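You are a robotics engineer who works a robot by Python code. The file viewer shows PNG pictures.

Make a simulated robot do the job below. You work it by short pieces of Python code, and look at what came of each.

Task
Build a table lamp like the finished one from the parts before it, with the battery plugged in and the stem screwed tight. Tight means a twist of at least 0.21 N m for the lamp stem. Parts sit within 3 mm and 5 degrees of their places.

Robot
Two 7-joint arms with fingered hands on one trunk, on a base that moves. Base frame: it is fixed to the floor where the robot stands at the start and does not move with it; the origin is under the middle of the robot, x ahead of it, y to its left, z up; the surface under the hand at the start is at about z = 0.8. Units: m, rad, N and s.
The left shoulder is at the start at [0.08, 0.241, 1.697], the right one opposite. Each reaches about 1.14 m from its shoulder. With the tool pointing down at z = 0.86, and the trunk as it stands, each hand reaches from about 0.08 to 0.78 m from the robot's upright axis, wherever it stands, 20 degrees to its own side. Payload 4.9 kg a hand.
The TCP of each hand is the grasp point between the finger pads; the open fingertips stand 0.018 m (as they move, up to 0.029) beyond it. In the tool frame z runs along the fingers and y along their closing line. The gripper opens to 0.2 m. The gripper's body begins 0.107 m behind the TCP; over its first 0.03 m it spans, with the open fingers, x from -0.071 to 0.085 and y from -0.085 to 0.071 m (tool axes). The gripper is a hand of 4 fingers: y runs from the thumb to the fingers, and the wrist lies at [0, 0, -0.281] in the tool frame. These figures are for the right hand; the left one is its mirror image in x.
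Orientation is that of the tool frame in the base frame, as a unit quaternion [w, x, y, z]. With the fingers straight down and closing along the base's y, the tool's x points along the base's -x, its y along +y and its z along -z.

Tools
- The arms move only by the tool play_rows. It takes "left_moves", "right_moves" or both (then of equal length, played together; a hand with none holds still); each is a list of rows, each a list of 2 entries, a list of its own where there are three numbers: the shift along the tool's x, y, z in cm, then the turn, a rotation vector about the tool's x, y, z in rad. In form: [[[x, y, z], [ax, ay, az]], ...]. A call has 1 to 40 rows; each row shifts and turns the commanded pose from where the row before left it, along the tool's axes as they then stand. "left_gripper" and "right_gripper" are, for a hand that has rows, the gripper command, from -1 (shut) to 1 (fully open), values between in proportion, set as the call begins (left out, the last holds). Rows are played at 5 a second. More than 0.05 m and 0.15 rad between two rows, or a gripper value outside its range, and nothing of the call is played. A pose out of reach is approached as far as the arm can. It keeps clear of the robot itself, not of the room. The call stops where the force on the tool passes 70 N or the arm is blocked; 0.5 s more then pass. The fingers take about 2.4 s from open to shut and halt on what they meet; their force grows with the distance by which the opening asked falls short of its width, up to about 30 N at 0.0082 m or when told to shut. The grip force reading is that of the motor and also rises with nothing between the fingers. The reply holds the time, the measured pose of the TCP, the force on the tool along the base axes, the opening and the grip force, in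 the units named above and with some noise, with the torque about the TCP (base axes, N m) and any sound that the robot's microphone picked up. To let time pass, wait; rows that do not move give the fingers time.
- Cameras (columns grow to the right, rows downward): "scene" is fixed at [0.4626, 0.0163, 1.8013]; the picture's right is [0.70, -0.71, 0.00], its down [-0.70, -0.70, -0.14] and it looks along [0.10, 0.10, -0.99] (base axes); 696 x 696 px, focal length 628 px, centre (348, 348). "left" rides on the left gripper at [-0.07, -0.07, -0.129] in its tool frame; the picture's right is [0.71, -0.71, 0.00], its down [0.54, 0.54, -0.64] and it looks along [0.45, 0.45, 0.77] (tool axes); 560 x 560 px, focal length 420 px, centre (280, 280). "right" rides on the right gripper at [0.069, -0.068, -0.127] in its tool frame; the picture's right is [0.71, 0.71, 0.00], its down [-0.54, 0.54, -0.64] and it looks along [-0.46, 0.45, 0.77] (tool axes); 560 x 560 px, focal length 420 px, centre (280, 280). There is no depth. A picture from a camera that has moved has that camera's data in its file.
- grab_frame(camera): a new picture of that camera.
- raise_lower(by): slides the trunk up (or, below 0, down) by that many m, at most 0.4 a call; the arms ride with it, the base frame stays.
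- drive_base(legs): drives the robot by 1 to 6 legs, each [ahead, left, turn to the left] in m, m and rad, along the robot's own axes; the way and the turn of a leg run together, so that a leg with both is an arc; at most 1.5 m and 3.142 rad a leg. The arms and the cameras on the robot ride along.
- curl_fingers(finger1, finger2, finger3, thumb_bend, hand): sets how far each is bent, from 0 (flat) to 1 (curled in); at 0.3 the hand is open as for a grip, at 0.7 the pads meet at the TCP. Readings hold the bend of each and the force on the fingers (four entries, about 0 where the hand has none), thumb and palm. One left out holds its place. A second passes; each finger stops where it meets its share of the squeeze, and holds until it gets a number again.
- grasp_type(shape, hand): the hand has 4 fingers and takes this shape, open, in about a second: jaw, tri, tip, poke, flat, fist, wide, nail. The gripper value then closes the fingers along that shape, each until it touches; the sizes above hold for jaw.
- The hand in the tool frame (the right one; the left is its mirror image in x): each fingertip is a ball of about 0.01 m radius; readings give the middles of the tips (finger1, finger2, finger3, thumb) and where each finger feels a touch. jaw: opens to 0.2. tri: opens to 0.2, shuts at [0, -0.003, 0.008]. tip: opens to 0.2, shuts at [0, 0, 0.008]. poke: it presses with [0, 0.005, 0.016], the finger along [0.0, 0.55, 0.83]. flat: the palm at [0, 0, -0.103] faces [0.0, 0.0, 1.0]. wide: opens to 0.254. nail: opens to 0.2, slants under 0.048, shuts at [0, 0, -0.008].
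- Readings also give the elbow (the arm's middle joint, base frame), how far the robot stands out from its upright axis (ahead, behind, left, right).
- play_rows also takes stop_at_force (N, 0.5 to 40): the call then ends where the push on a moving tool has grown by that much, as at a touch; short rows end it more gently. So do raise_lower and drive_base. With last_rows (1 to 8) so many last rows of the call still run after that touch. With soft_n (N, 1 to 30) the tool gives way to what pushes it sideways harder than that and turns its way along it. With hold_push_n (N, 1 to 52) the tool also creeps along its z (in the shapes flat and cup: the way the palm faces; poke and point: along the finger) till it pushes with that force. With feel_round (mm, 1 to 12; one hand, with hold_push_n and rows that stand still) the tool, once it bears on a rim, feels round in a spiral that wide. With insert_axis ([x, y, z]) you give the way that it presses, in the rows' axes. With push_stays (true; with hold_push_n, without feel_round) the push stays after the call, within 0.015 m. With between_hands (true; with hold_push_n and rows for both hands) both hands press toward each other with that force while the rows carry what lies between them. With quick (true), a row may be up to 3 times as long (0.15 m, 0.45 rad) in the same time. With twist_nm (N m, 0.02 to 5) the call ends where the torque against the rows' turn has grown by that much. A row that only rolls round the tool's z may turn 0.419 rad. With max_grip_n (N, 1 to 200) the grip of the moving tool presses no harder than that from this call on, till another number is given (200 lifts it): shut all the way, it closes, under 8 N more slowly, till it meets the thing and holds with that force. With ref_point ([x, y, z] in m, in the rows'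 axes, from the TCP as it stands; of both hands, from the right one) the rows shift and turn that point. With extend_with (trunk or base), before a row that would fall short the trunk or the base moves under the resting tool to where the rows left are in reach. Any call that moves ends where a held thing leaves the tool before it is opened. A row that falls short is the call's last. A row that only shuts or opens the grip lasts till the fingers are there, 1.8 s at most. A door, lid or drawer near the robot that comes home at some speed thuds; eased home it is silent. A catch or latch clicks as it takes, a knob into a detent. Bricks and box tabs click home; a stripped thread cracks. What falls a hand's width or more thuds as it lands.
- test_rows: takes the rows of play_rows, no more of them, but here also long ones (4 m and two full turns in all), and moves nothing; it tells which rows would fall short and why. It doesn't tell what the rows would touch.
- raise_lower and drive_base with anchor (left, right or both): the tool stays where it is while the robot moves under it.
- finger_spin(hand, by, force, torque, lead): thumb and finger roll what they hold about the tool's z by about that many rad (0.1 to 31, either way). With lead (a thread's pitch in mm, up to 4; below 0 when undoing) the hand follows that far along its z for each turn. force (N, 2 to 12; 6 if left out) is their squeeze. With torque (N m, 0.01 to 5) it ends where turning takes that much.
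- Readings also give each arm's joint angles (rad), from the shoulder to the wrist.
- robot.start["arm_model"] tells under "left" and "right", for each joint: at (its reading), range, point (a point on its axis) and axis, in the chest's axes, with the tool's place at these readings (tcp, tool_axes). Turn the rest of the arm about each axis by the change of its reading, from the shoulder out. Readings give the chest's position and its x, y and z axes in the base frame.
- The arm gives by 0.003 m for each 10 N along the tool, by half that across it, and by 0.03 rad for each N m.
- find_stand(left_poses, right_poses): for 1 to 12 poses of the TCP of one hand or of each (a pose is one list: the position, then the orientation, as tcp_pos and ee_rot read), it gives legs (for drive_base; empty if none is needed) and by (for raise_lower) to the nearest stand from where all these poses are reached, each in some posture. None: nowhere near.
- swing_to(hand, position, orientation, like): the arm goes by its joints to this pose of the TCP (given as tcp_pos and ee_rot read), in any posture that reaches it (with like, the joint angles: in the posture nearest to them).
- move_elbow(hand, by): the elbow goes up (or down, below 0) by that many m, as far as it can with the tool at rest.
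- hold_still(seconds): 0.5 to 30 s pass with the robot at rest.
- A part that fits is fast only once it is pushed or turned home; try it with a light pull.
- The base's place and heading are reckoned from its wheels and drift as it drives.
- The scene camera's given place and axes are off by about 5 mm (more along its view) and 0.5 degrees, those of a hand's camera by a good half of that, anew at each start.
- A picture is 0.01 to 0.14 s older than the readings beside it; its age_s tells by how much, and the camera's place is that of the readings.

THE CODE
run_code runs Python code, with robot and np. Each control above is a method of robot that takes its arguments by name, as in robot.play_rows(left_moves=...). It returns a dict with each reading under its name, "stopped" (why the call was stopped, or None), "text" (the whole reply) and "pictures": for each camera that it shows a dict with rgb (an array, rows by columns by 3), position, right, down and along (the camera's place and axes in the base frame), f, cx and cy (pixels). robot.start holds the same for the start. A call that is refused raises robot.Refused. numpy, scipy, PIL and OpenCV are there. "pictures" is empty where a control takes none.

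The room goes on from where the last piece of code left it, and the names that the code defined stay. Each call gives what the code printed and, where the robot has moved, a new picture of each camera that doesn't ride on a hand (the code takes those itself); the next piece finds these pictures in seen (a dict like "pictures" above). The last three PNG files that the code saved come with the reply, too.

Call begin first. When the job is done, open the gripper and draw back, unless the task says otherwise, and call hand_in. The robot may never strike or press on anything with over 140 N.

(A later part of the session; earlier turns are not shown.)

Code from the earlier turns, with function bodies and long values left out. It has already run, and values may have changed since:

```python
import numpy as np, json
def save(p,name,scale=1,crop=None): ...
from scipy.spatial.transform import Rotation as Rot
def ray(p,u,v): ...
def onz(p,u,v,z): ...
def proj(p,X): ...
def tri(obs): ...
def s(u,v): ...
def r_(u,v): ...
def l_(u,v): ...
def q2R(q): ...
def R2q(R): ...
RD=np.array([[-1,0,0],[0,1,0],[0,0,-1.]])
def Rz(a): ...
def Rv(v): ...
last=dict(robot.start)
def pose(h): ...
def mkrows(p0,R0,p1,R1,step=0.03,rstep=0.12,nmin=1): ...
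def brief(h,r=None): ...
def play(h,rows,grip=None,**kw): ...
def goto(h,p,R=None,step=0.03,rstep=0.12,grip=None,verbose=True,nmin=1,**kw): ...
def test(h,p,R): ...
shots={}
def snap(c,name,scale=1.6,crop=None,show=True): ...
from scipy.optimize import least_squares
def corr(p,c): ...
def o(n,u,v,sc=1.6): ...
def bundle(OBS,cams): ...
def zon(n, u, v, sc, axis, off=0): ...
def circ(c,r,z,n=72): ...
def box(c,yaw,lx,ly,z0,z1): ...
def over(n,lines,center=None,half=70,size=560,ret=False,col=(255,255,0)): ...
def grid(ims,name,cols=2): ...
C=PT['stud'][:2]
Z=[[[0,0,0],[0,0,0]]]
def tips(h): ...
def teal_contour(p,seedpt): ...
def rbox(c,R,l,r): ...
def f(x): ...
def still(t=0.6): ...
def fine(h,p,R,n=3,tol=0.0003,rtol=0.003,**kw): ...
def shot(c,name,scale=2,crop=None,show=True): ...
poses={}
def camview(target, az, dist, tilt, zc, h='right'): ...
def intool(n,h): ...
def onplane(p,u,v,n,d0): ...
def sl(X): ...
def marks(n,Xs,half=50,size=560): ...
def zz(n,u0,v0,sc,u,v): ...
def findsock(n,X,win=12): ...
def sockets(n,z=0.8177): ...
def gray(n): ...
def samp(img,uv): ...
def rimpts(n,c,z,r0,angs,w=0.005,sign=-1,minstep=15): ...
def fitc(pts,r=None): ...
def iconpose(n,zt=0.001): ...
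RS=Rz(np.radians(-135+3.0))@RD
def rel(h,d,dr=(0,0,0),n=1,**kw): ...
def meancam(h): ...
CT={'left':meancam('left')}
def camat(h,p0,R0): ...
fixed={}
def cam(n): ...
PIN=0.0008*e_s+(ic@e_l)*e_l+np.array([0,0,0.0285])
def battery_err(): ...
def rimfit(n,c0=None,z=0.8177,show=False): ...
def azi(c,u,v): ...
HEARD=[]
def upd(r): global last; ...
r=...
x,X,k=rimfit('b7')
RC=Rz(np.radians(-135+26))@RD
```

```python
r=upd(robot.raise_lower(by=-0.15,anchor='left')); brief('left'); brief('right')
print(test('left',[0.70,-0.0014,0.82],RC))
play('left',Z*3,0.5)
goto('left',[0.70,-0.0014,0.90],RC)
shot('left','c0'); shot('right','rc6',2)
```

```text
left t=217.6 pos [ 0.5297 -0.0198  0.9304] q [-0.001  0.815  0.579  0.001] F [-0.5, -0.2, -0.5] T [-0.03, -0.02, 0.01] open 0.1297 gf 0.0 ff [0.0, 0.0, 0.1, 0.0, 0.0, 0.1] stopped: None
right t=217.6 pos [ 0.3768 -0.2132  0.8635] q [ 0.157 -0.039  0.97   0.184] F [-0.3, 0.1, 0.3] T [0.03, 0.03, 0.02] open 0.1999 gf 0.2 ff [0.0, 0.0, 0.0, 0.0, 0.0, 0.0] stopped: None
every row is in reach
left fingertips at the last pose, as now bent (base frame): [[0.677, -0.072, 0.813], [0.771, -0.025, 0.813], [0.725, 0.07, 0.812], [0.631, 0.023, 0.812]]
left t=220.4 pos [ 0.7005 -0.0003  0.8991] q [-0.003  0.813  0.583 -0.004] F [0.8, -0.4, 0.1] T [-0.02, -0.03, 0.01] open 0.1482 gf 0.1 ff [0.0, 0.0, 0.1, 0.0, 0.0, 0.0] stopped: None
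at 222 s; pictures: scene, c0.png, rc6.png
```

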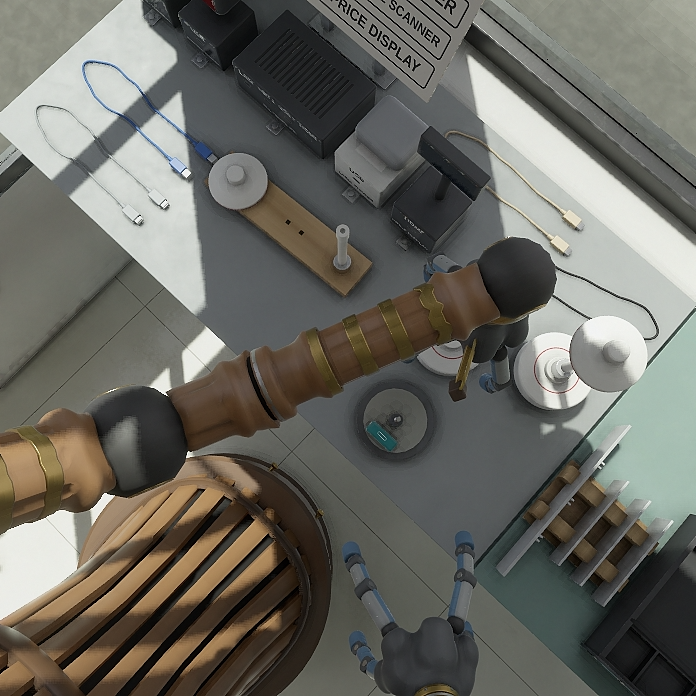

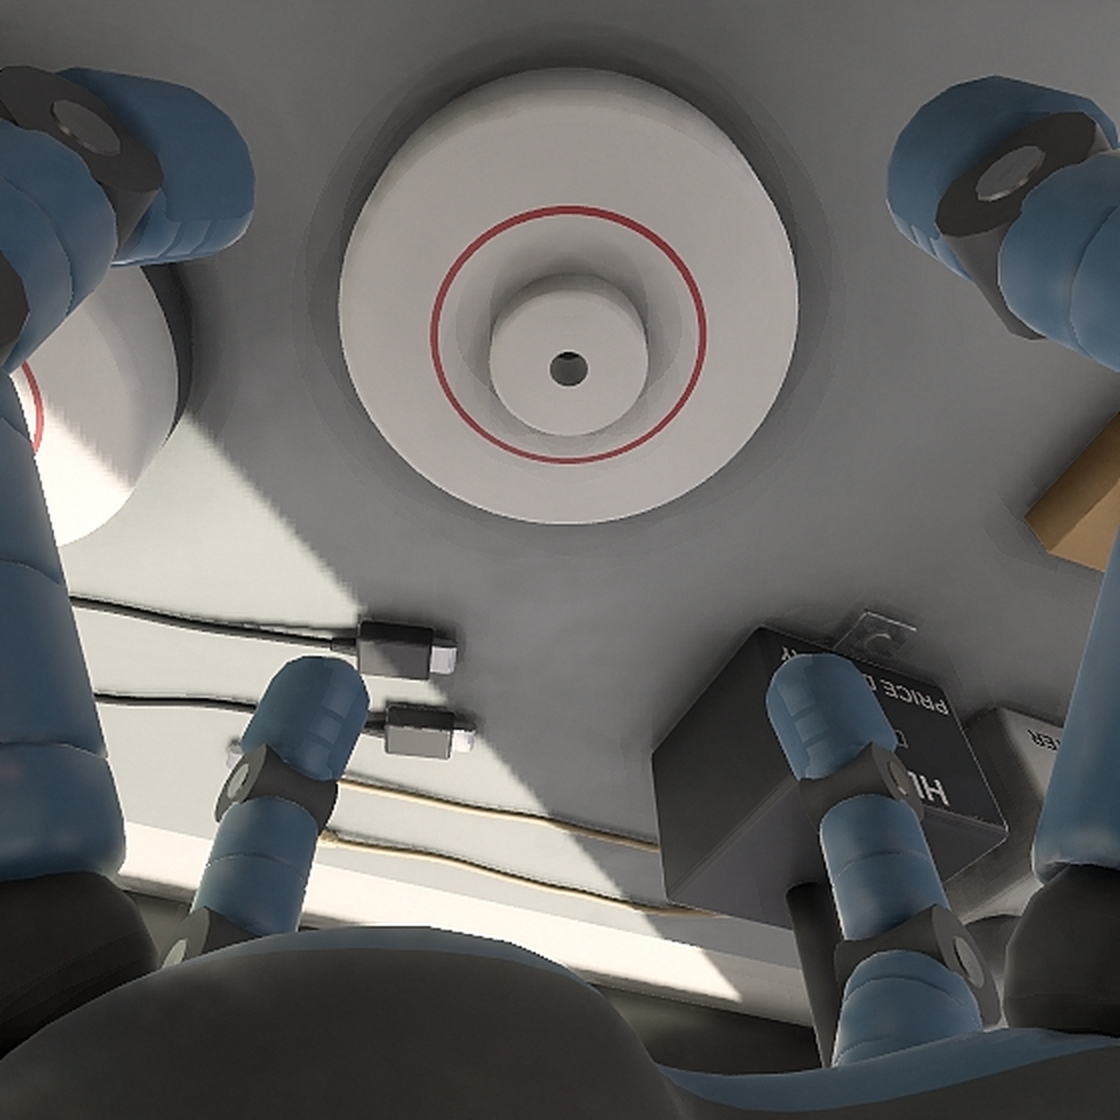

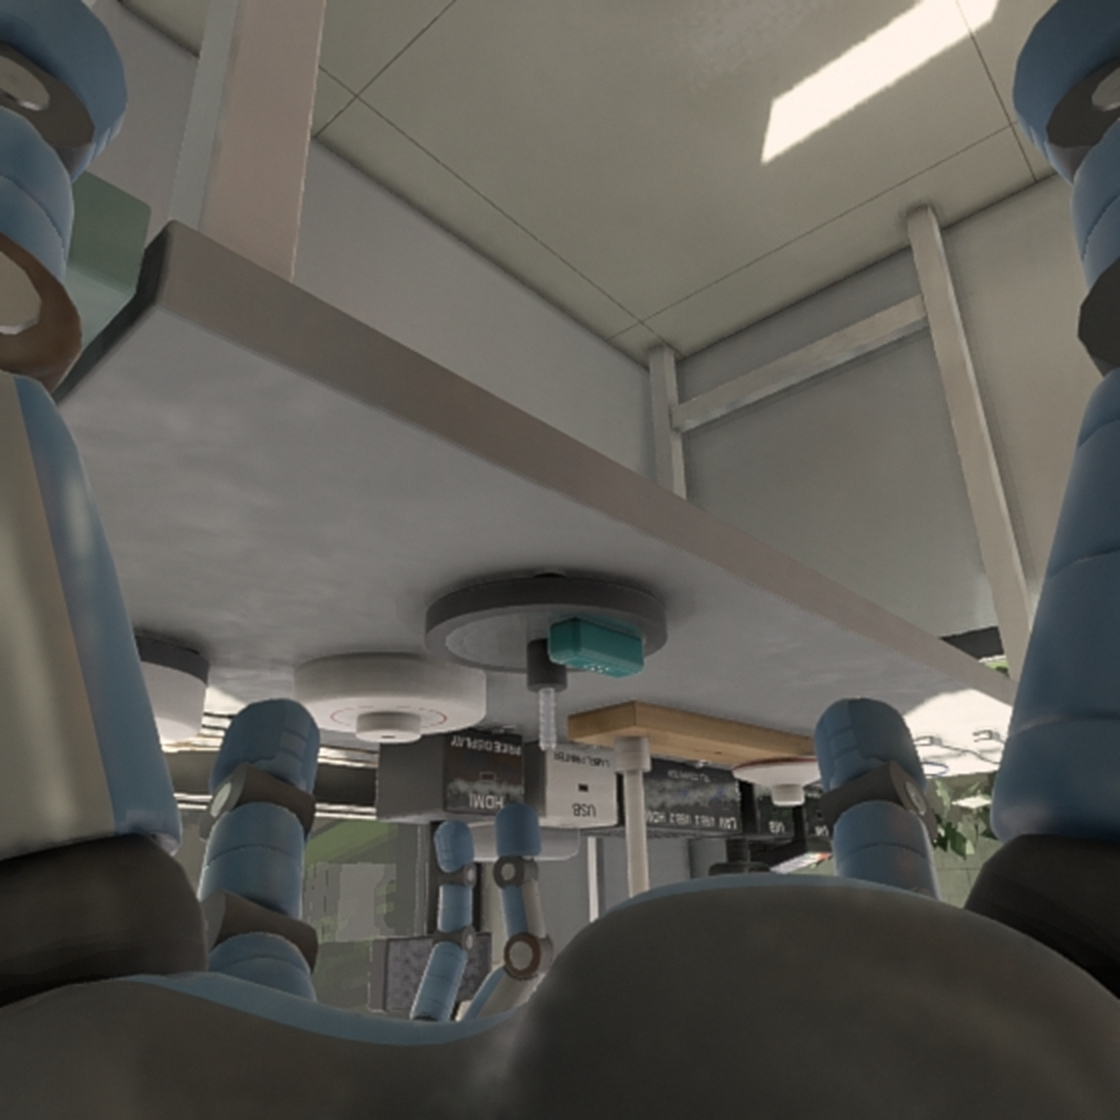

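```python
X,e=tri([o('c0',568.5,369,2),o('b8',617,790.5,2),o('lc0',622,740,2),o('rc0',400,517,2),o('rc6',389,737,2)]); print(X,e)
CV=X.copy()
def redpts(n,c,z,r0,w=0.006):
    p=cam(n); rgb=np.asarray(shots[n]['rgb']).astype(np.float32); red=rgb[...,0]-rgb[...,1]; out=[]
    rs=np.linspace(r0-w,r0+w,121)
    for a in np.radians(np.arange(0,360,2)):
        X=np.stack([c[0]+rs*np.cos(a),c[1]+rs*np.sin(a),np.full(121,z)],1); pr=samp(red,proj(p,X)); pr=pr-np.median(pr)
        if pr.max()>25:
            w_=np.clip(pr-pr.max()*0.3,0,None); out.append((X[:,:2]*w_[:,None]).sum(0)/w_.sum())
    return np.array(out)
def fitcirc(q,x0):
    s_=least_squares(lambda x:np.linalg.norm(q-x[:2],axis=1)-x[2],x0,loss='cauchy',f_scale=0.0003,x_scale=0.001); return s_.x,np.std(s_.fun),len(q)
for z in (0.825,0.828):
  for n in ['c0','b8','lc0']: print(z,n,fitcirc(redpts(n,CV,z,0.035),np.r_[CV[:2],0.035]))
lines=[circ(CV,0.06,0.8),circ(CV,0.06,0.827),circ(CV,0.019,0.827),circ(CV,0.019,CV[2]),circ(CV,0.0045,CV[2])]
grid([over('c0',lines,half=130),over('rc6',lines,half=60),over('b8',lines,half=90),over('rc0',lines,half=60)],'g1')
```

```text
[0.702  0.0008 0.8356] [[-2.5, 2.2], [-0.7, -0.6], [-1.5, 1.7], [1.4, 0.1], [1.1, -0.9]]
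0.825 c0 (array([0.6997, 0.0011, 0.0354]), np.float64(3.752361952234879e-05), 180)
0.825 b8 (array([0.701 , 0.0011, 0.0351]), np.float64(6.371420812129173e-05), 123)
0.825 lc0 (array([0.6987, 0.0012, 0.0349]), np.float64(3.273725681621869e-05), 60)
0.828 c0 (array([0.6985, 0.0005, 0.0349]), np.float64(3.680612904265975e-05), 180)
0.828 b8 (array([0.6969, 0.0006, 0.0346]), np.float64(7.972948274763322e-05), 124)
0.828 lc0 (array([0.6954, 0.0007, 0.0343]), np.float64(0.00022530610059777643), 70)
at 222 s; pictures: g1.png
```

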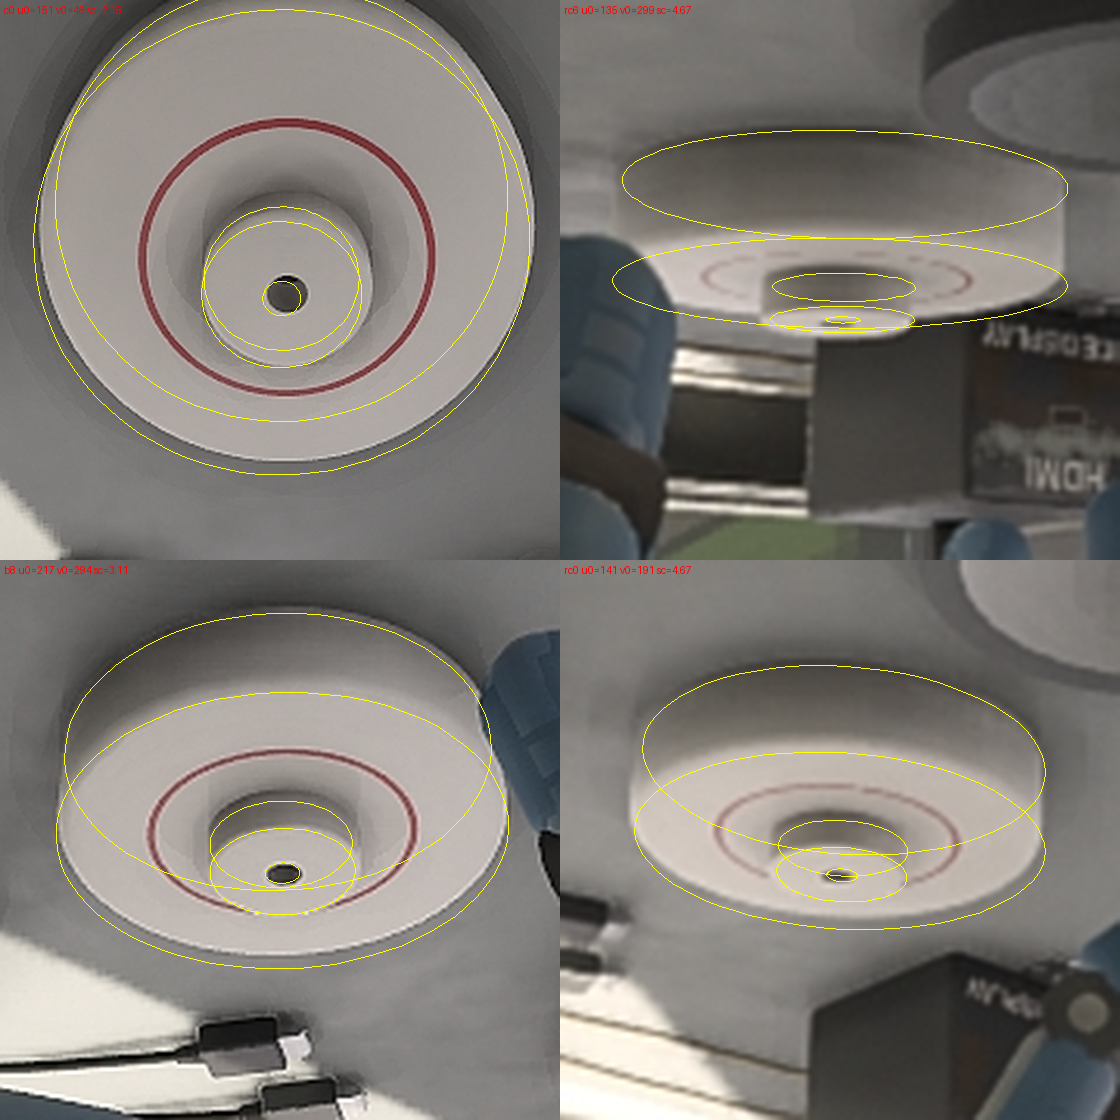

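```python
r=goto('left',[0.6995,0.001,0.85],RC,step=0.02)
r=goto('left',[0.6995,0.001,0.8225],RC,step=0.004,stop_at_force=4)
shot('left','c1',1.5)
r=play('left',Z*8,-1,max_grip_n=12); still(); brief('left'); print(last['left_mean force'],last['left_fingertips'],last.get('left_touch'))
shot('left','c2',1.5)
```

```text
left t=223.2 pos [ 0.7015 -0.0006  0.8518] q [ 0.001  0.815  0.579 -0.002] F [-0.1, -0.1, 0.6] T [0.03, 0.01, 0.0] open 0.1482 gf 0.1 ff [0.0, 0.1, 0.0, 0.0, 0.1, 0.1] stopped: None
left t=225.1 pos [0.6984 0.002  0.8229] q [0.001 0.815 0.58  0.002] F [0.2, 0.2, -1.1] T [-0.04, 0.01, -0.02] open 0.1482 gf 0.0 ff [0.1, 0.0, 0.0, 0.1, 0.0, 0.1] stopped: None
left t=229.7 pos [0.6982 0.0019 0.8229] q [0.001 0.815 0.58  0.002] F [0.2, -0.2, -0.1] T [-0.01, 0.0, -0.01] open 0.115 gf 11.4 ff [10.2, 10.2, 10.2, 0.1, 10.0, 0.0] stopped: None
[-0.34, 0.02, -0.25] [[-0.067, 0.0006, 0.0078], [-0.0002, 0.0647, 0.0078], [0.0677, -0.0002, 0.008], [-0.0004, -0.0685, 0.008]] [[-0.0599, -0.0021, 0.0086], [-0.0011, 0.0584, 0.0082], [0.0601, -0.0009, 0.0091], [0.0007, -0.0613, 0.008]]
at 230 s; pictures: scene, c1.png, c2.png
```

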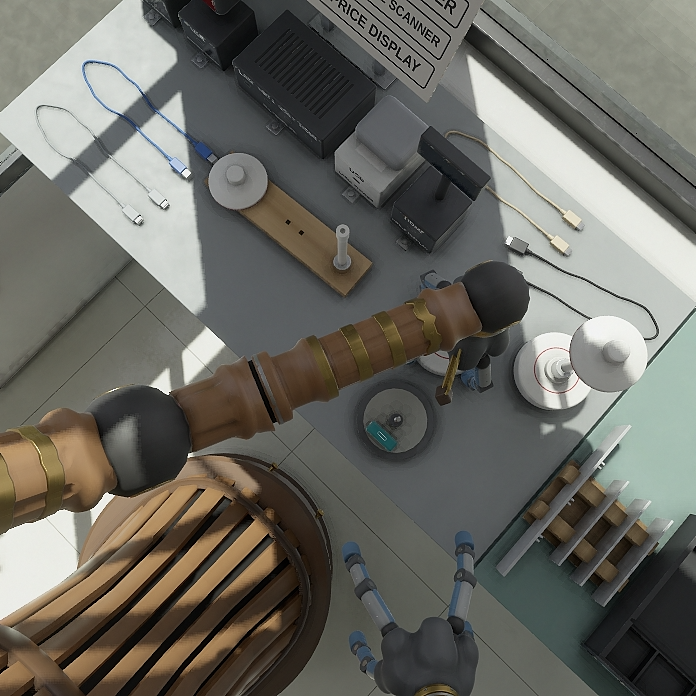

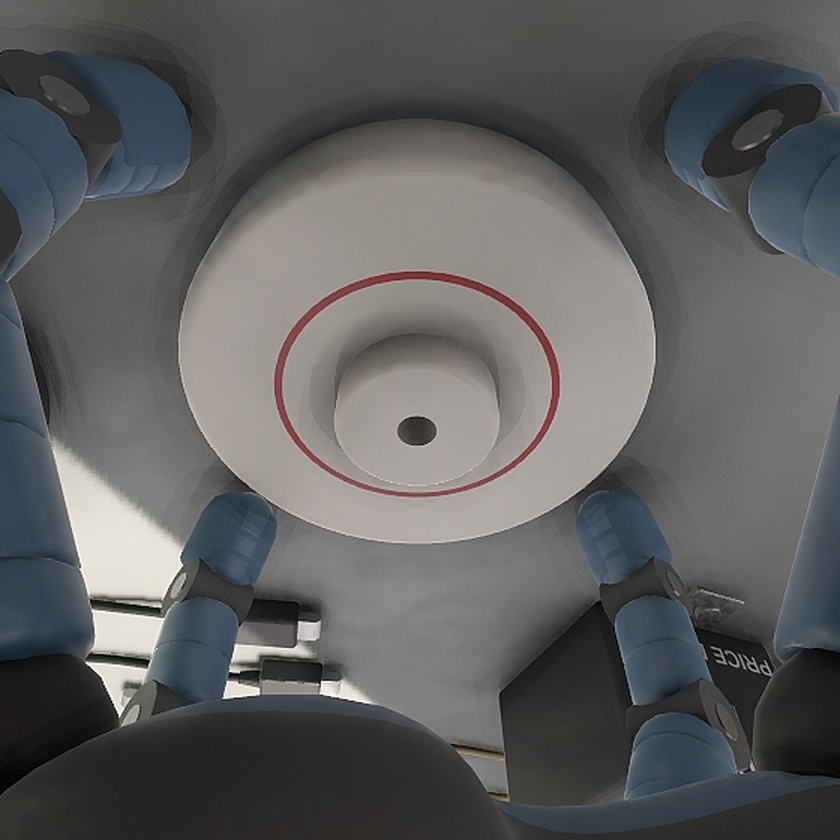

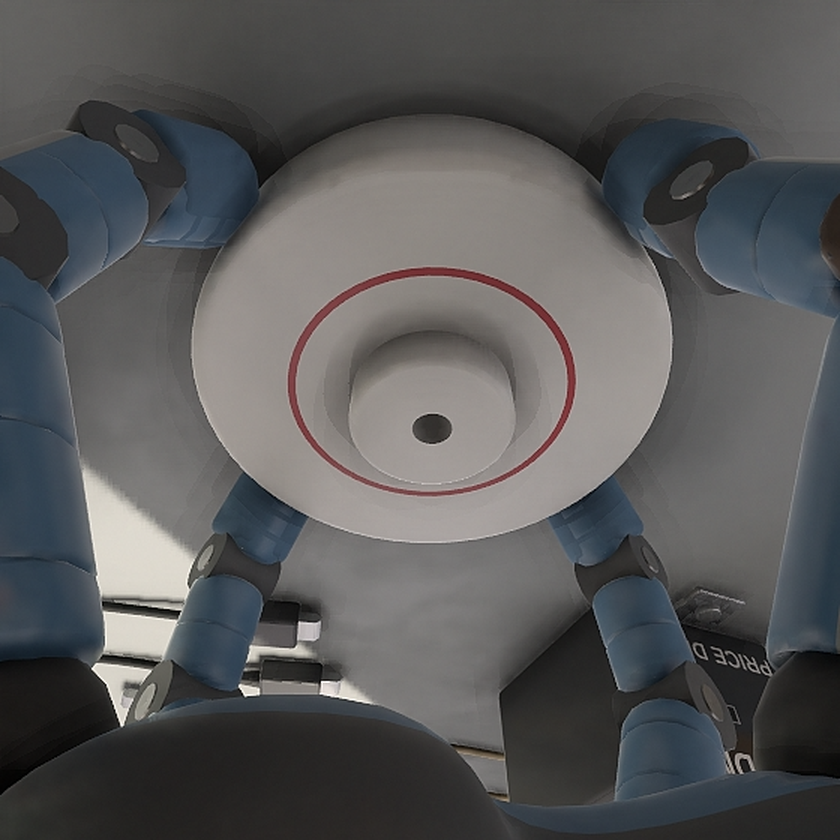

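```python
play('left',[[[0,0,-0.5],[0,0,0]]]*4); still(); print(last['left_mean force'])
goto('left',[0.698,0.002,0.93],RC,step=0.02)
goto('left',[0.56,-0.02,0.95],RC,step=0.02)
goto('left',[0.543,-0.028,1.03],RC,step=0.02)
shot('left','c3',1.5); shot('right','rc7',2)
```

```text
[-0.28, -0.23, -0.53]
left t=233.4 pos [0.6981 0.0011 0.9312] q [0.    0.813 0.582 0.   ] F [0.6, 0.0, 0.2] T [0.01, -0.01, 0.0] open 0.115 gf 12.4 ff [10.0, 10.2, 10.3, 0.0, 10.1, 0.0] stopped: None
left t=235.6 pos [ 0.5584 -0.0208  0.9503] q [0.    0.814 0.581 0.001] F [0.4, 0.2, 0.1] T [-0.01, 0.01, 0.02] open 0.115 gf 12.0 ff [10.4, 10.1, 10.0, 0.0, 10.0, 0.1] stopped: None
left t=238.0 pos [ 0.5463 -0.0272  1.0293] q [ 0.001  0.815  0.579 -0.001] F [-0.2, 0.1, -0.8] T [0.02, 0.02, -0.01] open 0.1151 gf 11.9 ff [10.0, 9.5, 10.1, 0.0, 9.8, 0.0] stopped: None
at 239 s; pictures: scene, c3.png, rc7.png
```

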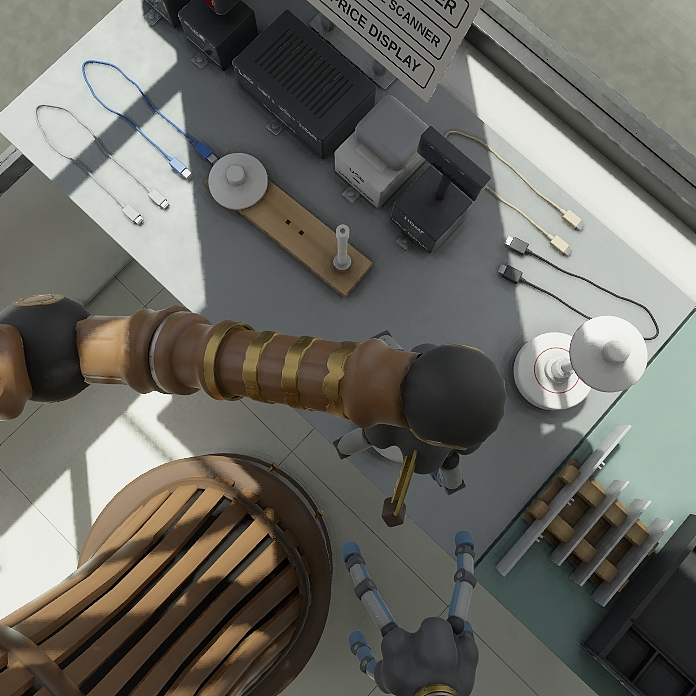

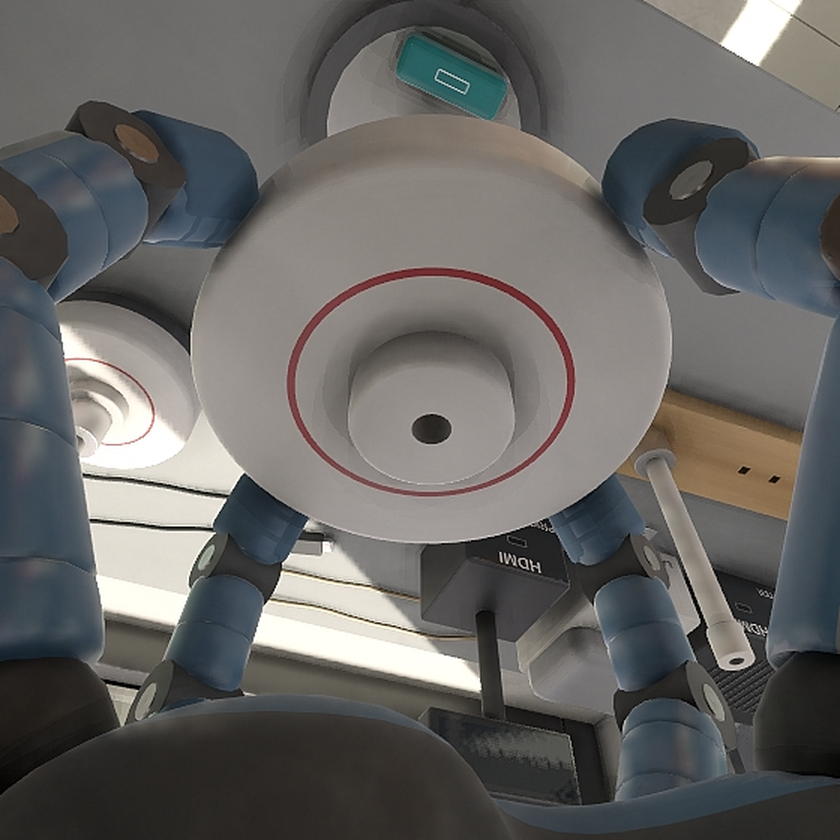

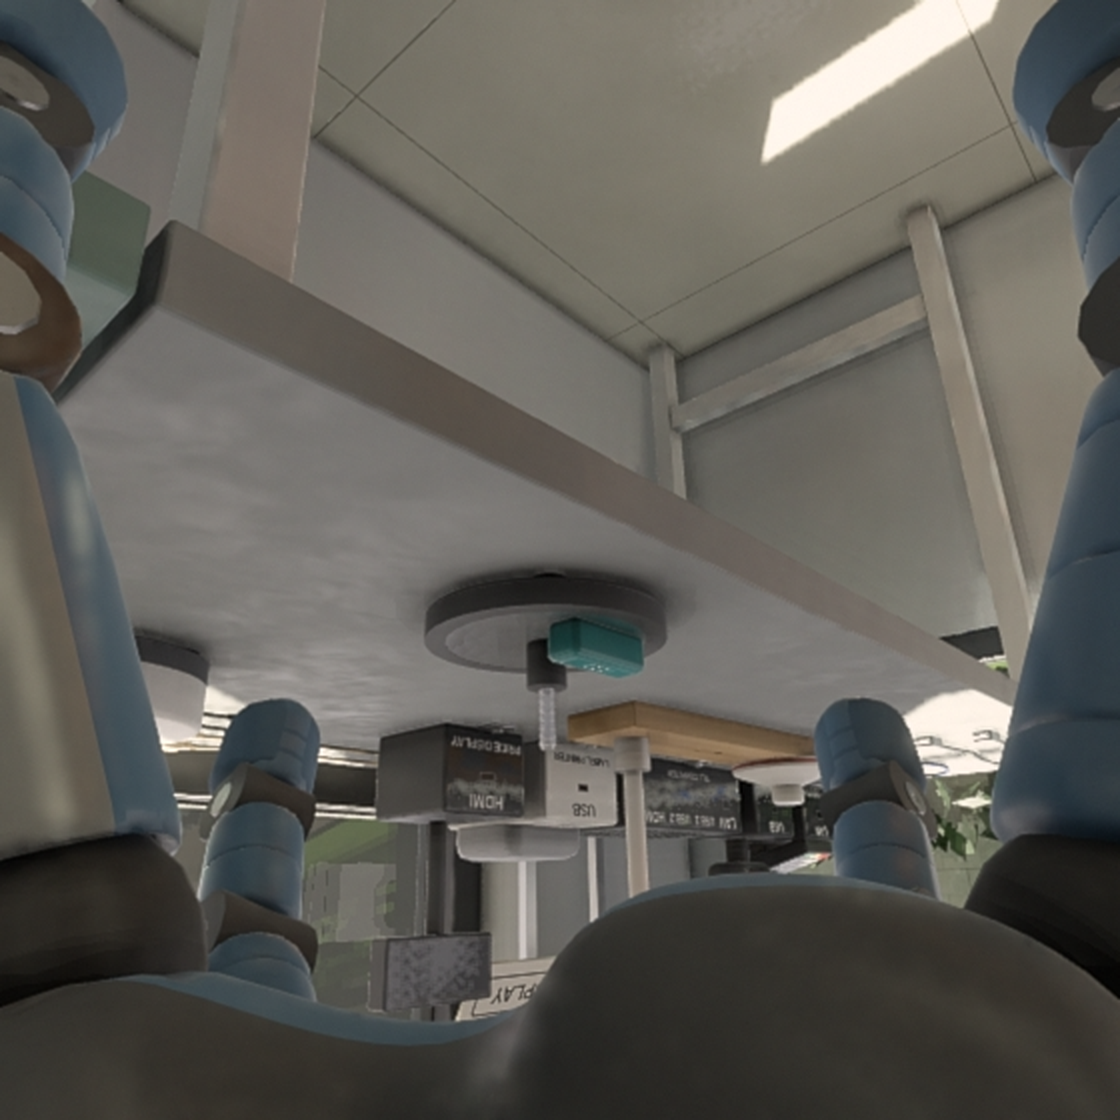

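```python
pr,Rr=pose('right')
ax=Rr@np.array([1,1,0])/2**.5
for ang in (15,22):
  for sh in ([0,0,0],[0.02,0.0,0.02],[0.03,0.02,0.03]):
    Rn=Rv(ax*np.radians(ang))@Rr
    if Rn[2,2]<Rr[2,2]: Rn=Rv(-ax*np.radians(ang))@Rr
    print(ang,sh,test('right',pr+sh,Rn))
```

```text
15 [0, 0, 0] right hand would fall short: row 1, 2 (row 1: joint 1, 3 at its end (1 is at the shoulder); short by 0.001 m and 0.122 rad; another posture of the arm reaches the last pose; with extend_with the robot looks for a place from which the rows are in reach)
right fingertips at the last pose, as now bent (base frame): [[0.285, -0.202, 0.807], [0.359, -0.117, 0.912], [0.477, -0.217, 0.909], [0.403, -0.302, 0.803]]
15 [0.02, 0.0, 0.02] right hand would fall short: row 1, 2 (row 1: joint 1, 3 at its end (1 is at the shoulder); short by 0.006 m and 0.07 rad; another posture of the arm reaches the last pose; with extend_with the robot looks for a place from which the rows are in reach)
right fingertips at the last pose, as now bent (base frame): [[0.305, -0.202, 0.827], [0.379, -0.117, 0.932], [0.497, -0.217, 0.929], [0.423, -0.302, 0.823]]
15 [0.03, 0.02, 0.03] every row is in reach
right fingertips at the last pose, as now bent (base frame): [[0.315, -0.182, 0.837], [0.389, -0.097, 0.942], [0.507, -0.197, 0.939], [0.433, -0.282, 0.833]]
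22 [0, 0, 0] right hand would fall short: row 1, 2, 3 (row 1: joint 1, 3 at its end (1 is at the shoulder); short by 0.001 m and 0.105 rad; another posture of the arm reaches the last pose; with extend_with the robot looks for a place from which the rows are in reach)
right fingertips at the last pose, as now bent (base frame): [[0.29, -0.196, 0.801], [0.355, -0.122, 0.919], [0.473, -0.221, 0.916], [0.408, -0.297, 0.797]]
22 [0.02, 0.0, 0.02] right hand would fall short: row 1, 2, 3 (row 1: joint 1, 3 at its end (1 is at the shoulder); short by 0.003 m and 0.07 rad; another posture of the arm reaches the last pose; with extend_with the robot looks for a place from which the rows are in reach)
right fingertips at the last pose, as now bent (base frame): [[0.31, -0.196, 0.821], [0.375, -0.122, 0.939], [0.493, -0.222, 0.936], [0.428, -0.297, 0.817]]
22 [0.03, 0.02, 0.03] right hand would fall short: row 1, 2, 3 (row 1: joint 1, 3 at its end (1 is at the shoulder); short by 0.007 m and 0.07 rad; another posture of the arm reaches the last pose; with extend_with the robot looks for a place from which the rows are in reach)
right fingertips at the last pose, as now bent (base frame): [[0.32, -0.176, 0.831], [0.385, -0.102, 0.949], [0.503, -0.202, 0.946], [0.438, -0.277, 0.827]]
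at 239 s; pictures: scene
```

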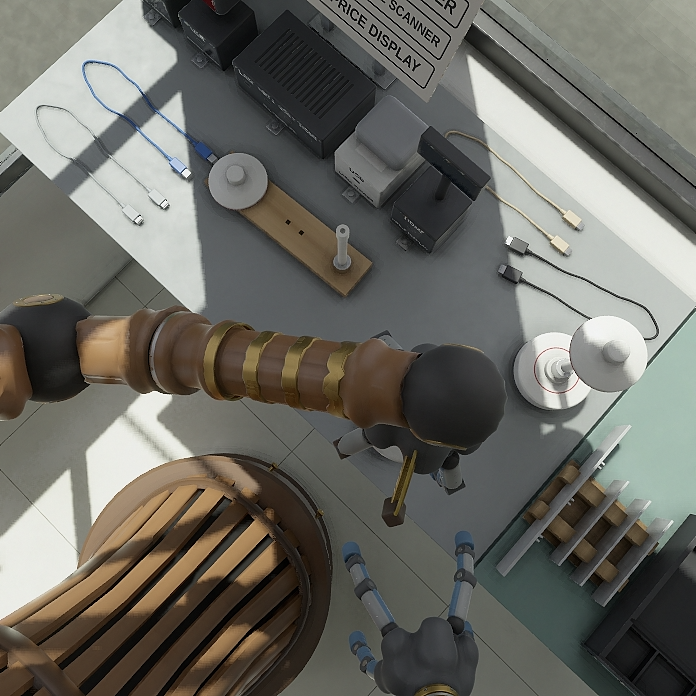

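```python
Rn=Rv(ax*np.radians(15))@Rr
if Rn[2,2]<Rr[2,2]: Rn=Rv(-ax*np.radians(15))@Rr
goto('right',pr+[0.03,0.02,0.03],Rn)
d=np.array([-np.cos(np.radians(51)),-np.sin(np.radians(51)),0])
Rtl=Rv(np.cross([0,0,-1],d)*np.radians(28))@RC; print(Rtl[:,2])
print(test('left',[0.54,-0.02,0.99],Rtl))
goto('left',[0.54,-0.02,0.99],Rtl,rstep=0.08)
shot('right','rc8',2)
```

```text
right t=240.3 pos [ 0.4044 -0.1981  0.8888] q [ 0.224 -0.038  0.937  0.264] F [-0.1, 0.2, 0.2] T [-0.06, -0.05, -0.01] open 0.1999 gf 0.2 ff [0.1, 0.1, 0.0, 0.0, 0.0, 0.0] stopped: None
[-0.2954 -0.3648 -0.8829]
every row is in reach
left fingertips at the last pose, as now bent (base frame): [[0.52, -0.081, 1.013], [0.597, -0.047, 0.973], [0.554, 0.034, 0.954], [0.474, 0.0, 0.994]]
left t=242.8 pos [ 0.5384 -0.0205  0.9899] q [ 0.065  0.789  0.565 -0.232] F [0.3, -0.4, -0.3] T [-0.02, 0.02, -0.04] open 0.115 gf 11.4 ff [10.4, 9.9, 9.7, 0.0, 9.4, 0.0] stopped: None
at 243 s; pictures: scene, rc8.png
```

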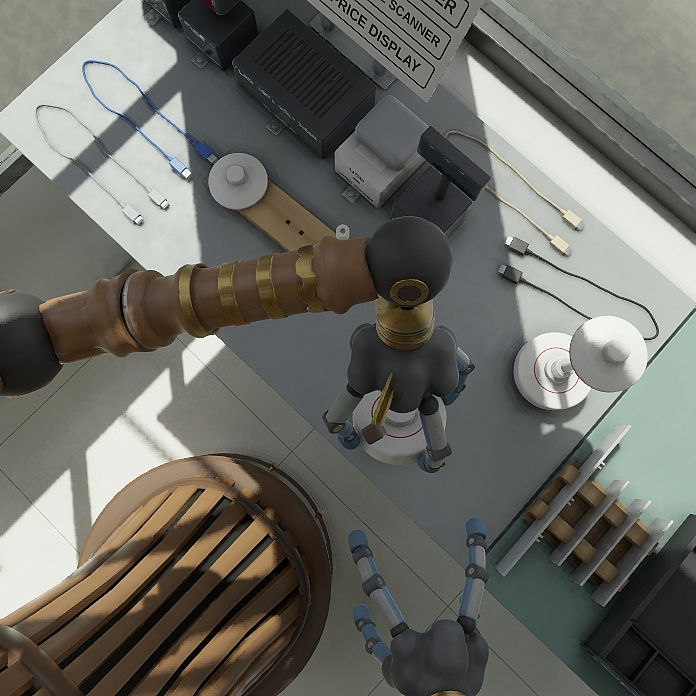

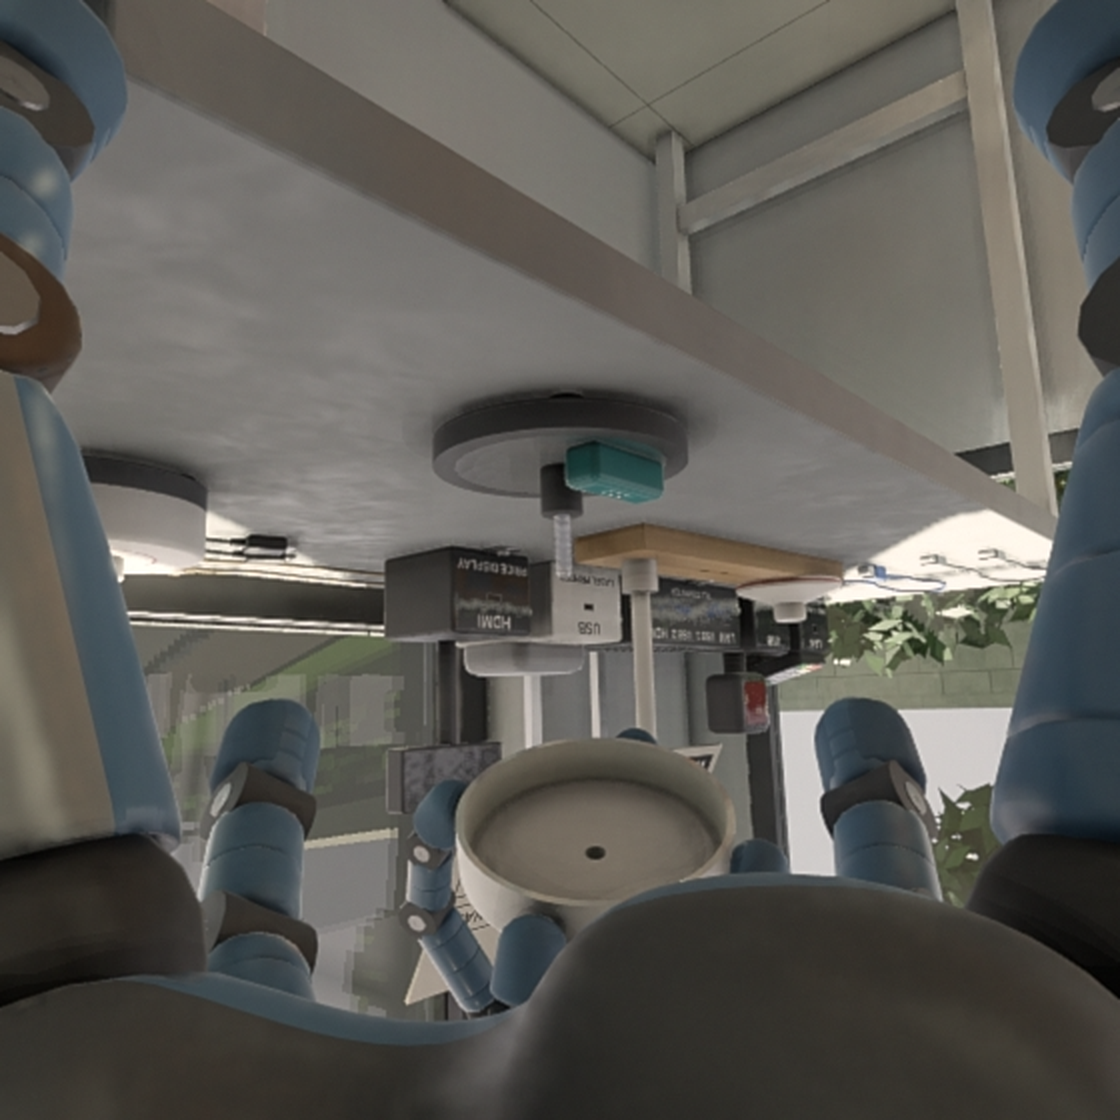

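```python
goto('left',[0.543,-0.028,0.98],RC,rstep=0.08)
RC2=Rz(np.radians(-135-35))@RD
goto('left',[0.543,-0.028,0.96],RC2,rstep=0.1)
goto('left',[0.543,-0.028,0.925],RC2,step=0.015)
shot('left','c4'); shot('right','rc9',5,(180,170,400,390))
def fixshot(n,h,R):
    p0=np.array(poses[n][h+'_tcp_pos']); p1=shots[n]['position']-R@CT[h]['position']; p0=(p0+p1)/2
    fixed[n]=camat(h,p0,R); return p0
def ringfit(n,c0,z):
    x,sd,k=fitcirc(redpts(n,c0,z,0.0353),np.r_[c0[:2],0.035]); cp=cam(n)['position']
    return cp+(np.r_[x[:2],z]-cp)*0.0353/x[2],sd,k
p0=fixshot('c4','left',RC2)
print(p0,ringfit('c4',p0,p0[2]+0.003),rimfit('c4'))
print(np.degrees(Rot.from_matrix(pose('left')[1]@RC2.T).as_rotvec()))
```

```text
left t=245.1 pos [ 0.5446 -0.0288  0.979 ] q [0.    0.814 0.581 0.002] F [0.9, 0.1, -1.2] T [-0.01, 0.01, -0.01] open 0.1148 gf 11.5 ff [10.4, 10.1, 9.9, 0.0, 9.4, 0.1] stopped: None
left t=247.7 pos [ 0.5434 -0.026   0.961 ] q [ 0.     0.996  0.086 -0.003] F [0.1, 1.3, -0.7] T [0.02, 0.0, -0.01] open 0.1148 gf 11.6 ff [10.5, 10.0, 9.9, 0.0, 9.3, 0.0] stopped: None
left t=248.7 pos [ 0.5416 -0.0293  0.9247] q [-0.002  0.996  0.087  0.001] F [0.5, 0.5, -0.6] T [0.02, 0.02, 0.02] open 0.1148 gf 12.0 ff [10.5, 10.0, 10.0, 0.0, 9.3, 0.1] stopped: None
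[ 0.5413 -0.03    0.9245] (array([ 0.5422, -0.0283,  0.9284]), np.float64(9.496658641173002e-05), 180) (array([ 0.5433, -0.028 ,  0.0497]), array([ 0.543 , -0.0277,  0.8186]), 73)
[ 0.1242 -0.1042 -0.0158]
at 250 s; pictures: scene, c4.png, rc9.png
```

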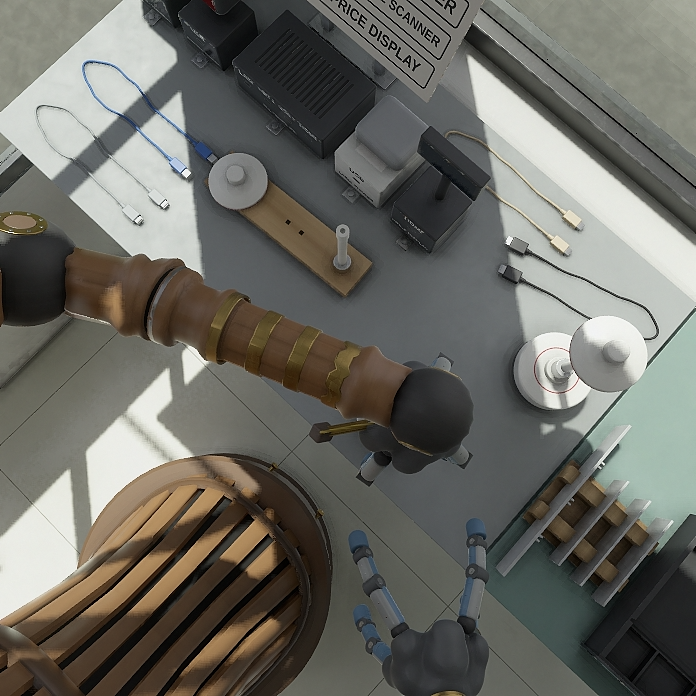

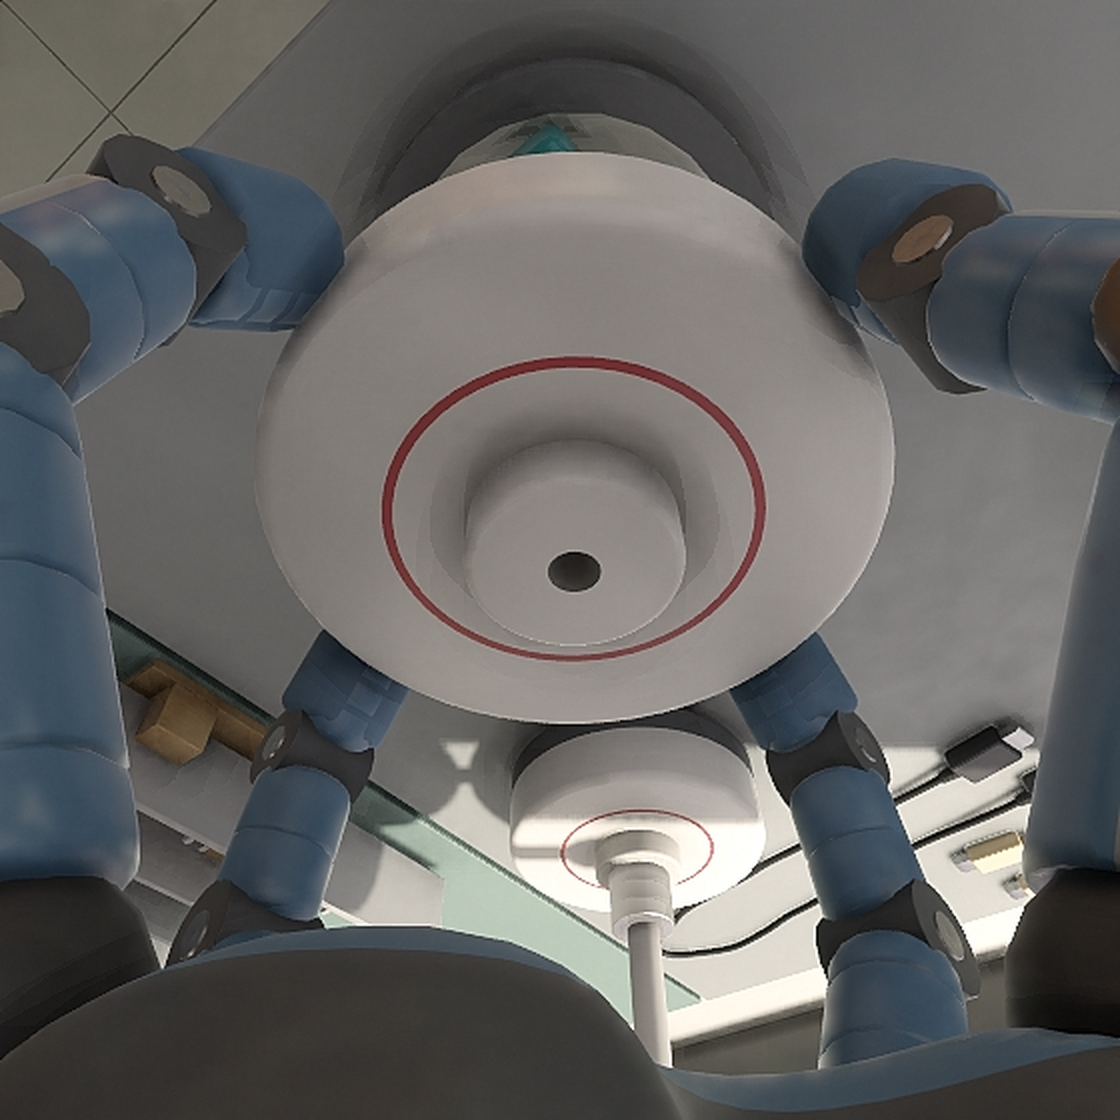

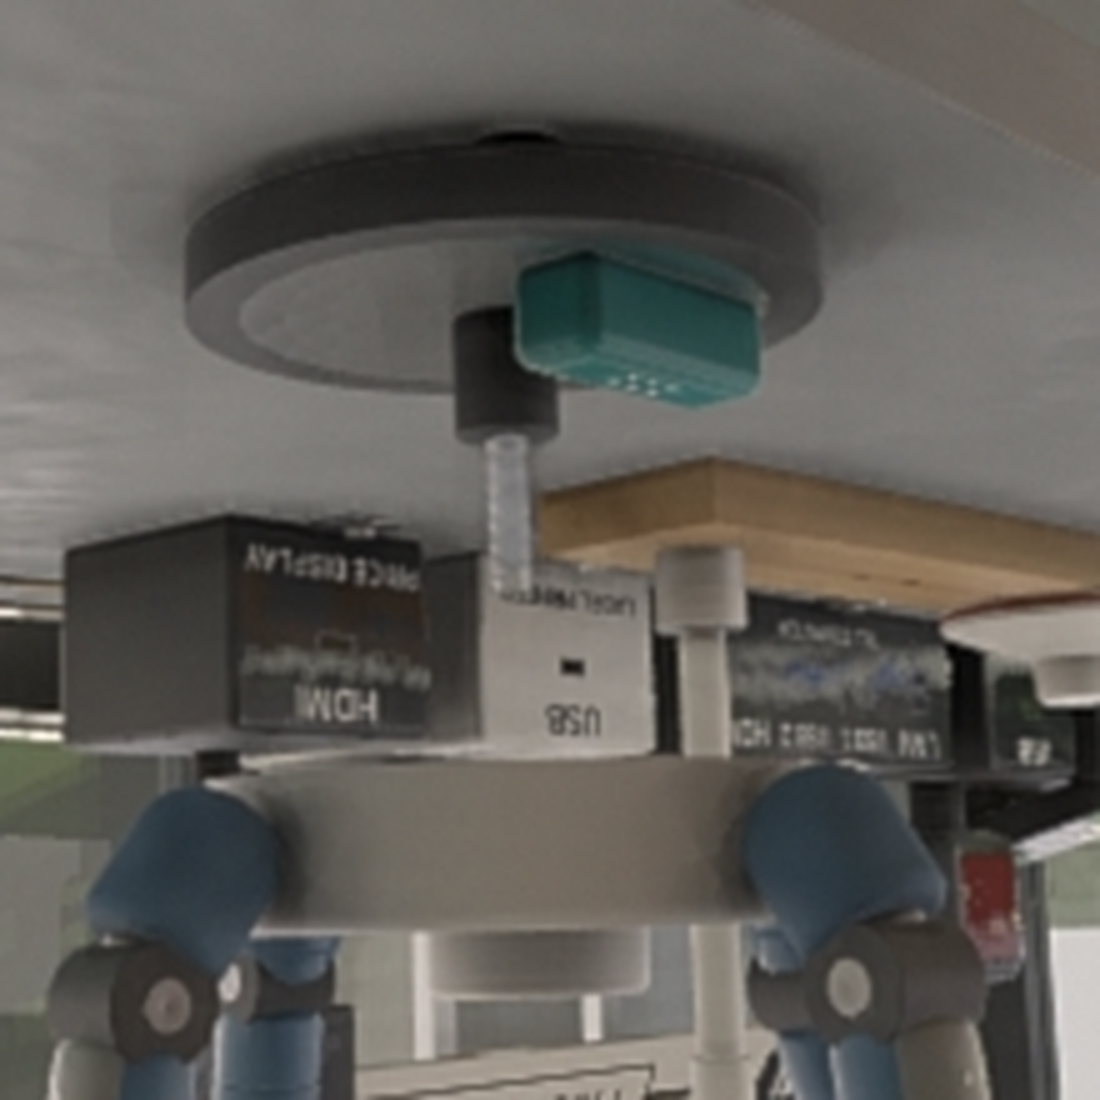

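```python
cr=cam('rc9'); D=np.linalg.norm(C-cr['position'][:2])
def lat(u,v,u0=180,v0=170,sc=5,c=None):
    c=c or cr
    a,t=azi(c,u0+u/sc,v0+v/sc); return np.array([a*D*1000,c['position'][2]+t*D])
print(np.degrees(azi(cr,280,280)[0]))
for nm,(a,b) in dict(boss=((429,965),(650,965)),stud=((487,520),(533,520)),post=((455,400),(557,400)),base=((186,280),(822,280))).items():
    print(nm,(lat(*a)+lat(*b))/2,lat(*a)[0]-lat(*b)[0])
```

```text
50.20160144268785
boss [342.6725   0.9373] -39.74398017477415
stud [340.1173   0.8557] -8.578797298859342
post [340.1343   0.8327] -19.205603110012817
base [340.4261   0.8107] -119.9828730537157
at 250 s; pictures: none, as the robot has not moved
```

```python
el=np.array([-np.sin(np.radians(50)),np.cos(np.radians(50)),0]); ea=np.array([np.cos(np.radians(55)),np.sin(np.radians(55)),0])
rel('left',-0.002*el+0.0009*ea+[0,0,-0.03],n=3)
rel('left',[0,0,-0.018],n=4,stop_at_force=3); brief('left')
shot('left','c5'); shot('right','rc9',5,(180,170,400,390))
p0=fixshot('c5','left',RC2)
print(p0,ringfit('c5',p0,p0[2]+0.003))
q=rimpts('c5',C,0.8165,0.06,np.radians(np.arange(90,200,1.)),w=0.004,sign=1,minstep=2); print(len(q))
```

```text
left t=252.3 pos [ 0.5436 -0.0306  0.877 ] q [-0.001  0.996  0.086  0.001] F [0.9, -0.1, -1.3] T [0.01, -0.01, 0.05] open 0.1148 gf 12.0 ff [10.1, 9.6, 10.4, 0.1, 9.5, 0.0] stopped: None
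[ 0.5438 -0.0303  0.877 ] (array([ 0.5448, -0.0286,  0.8809]), np.float64(9.173150530789929e-05), 180)
99
at 253 s; pictures: scene, c5.png, rc9.png
```

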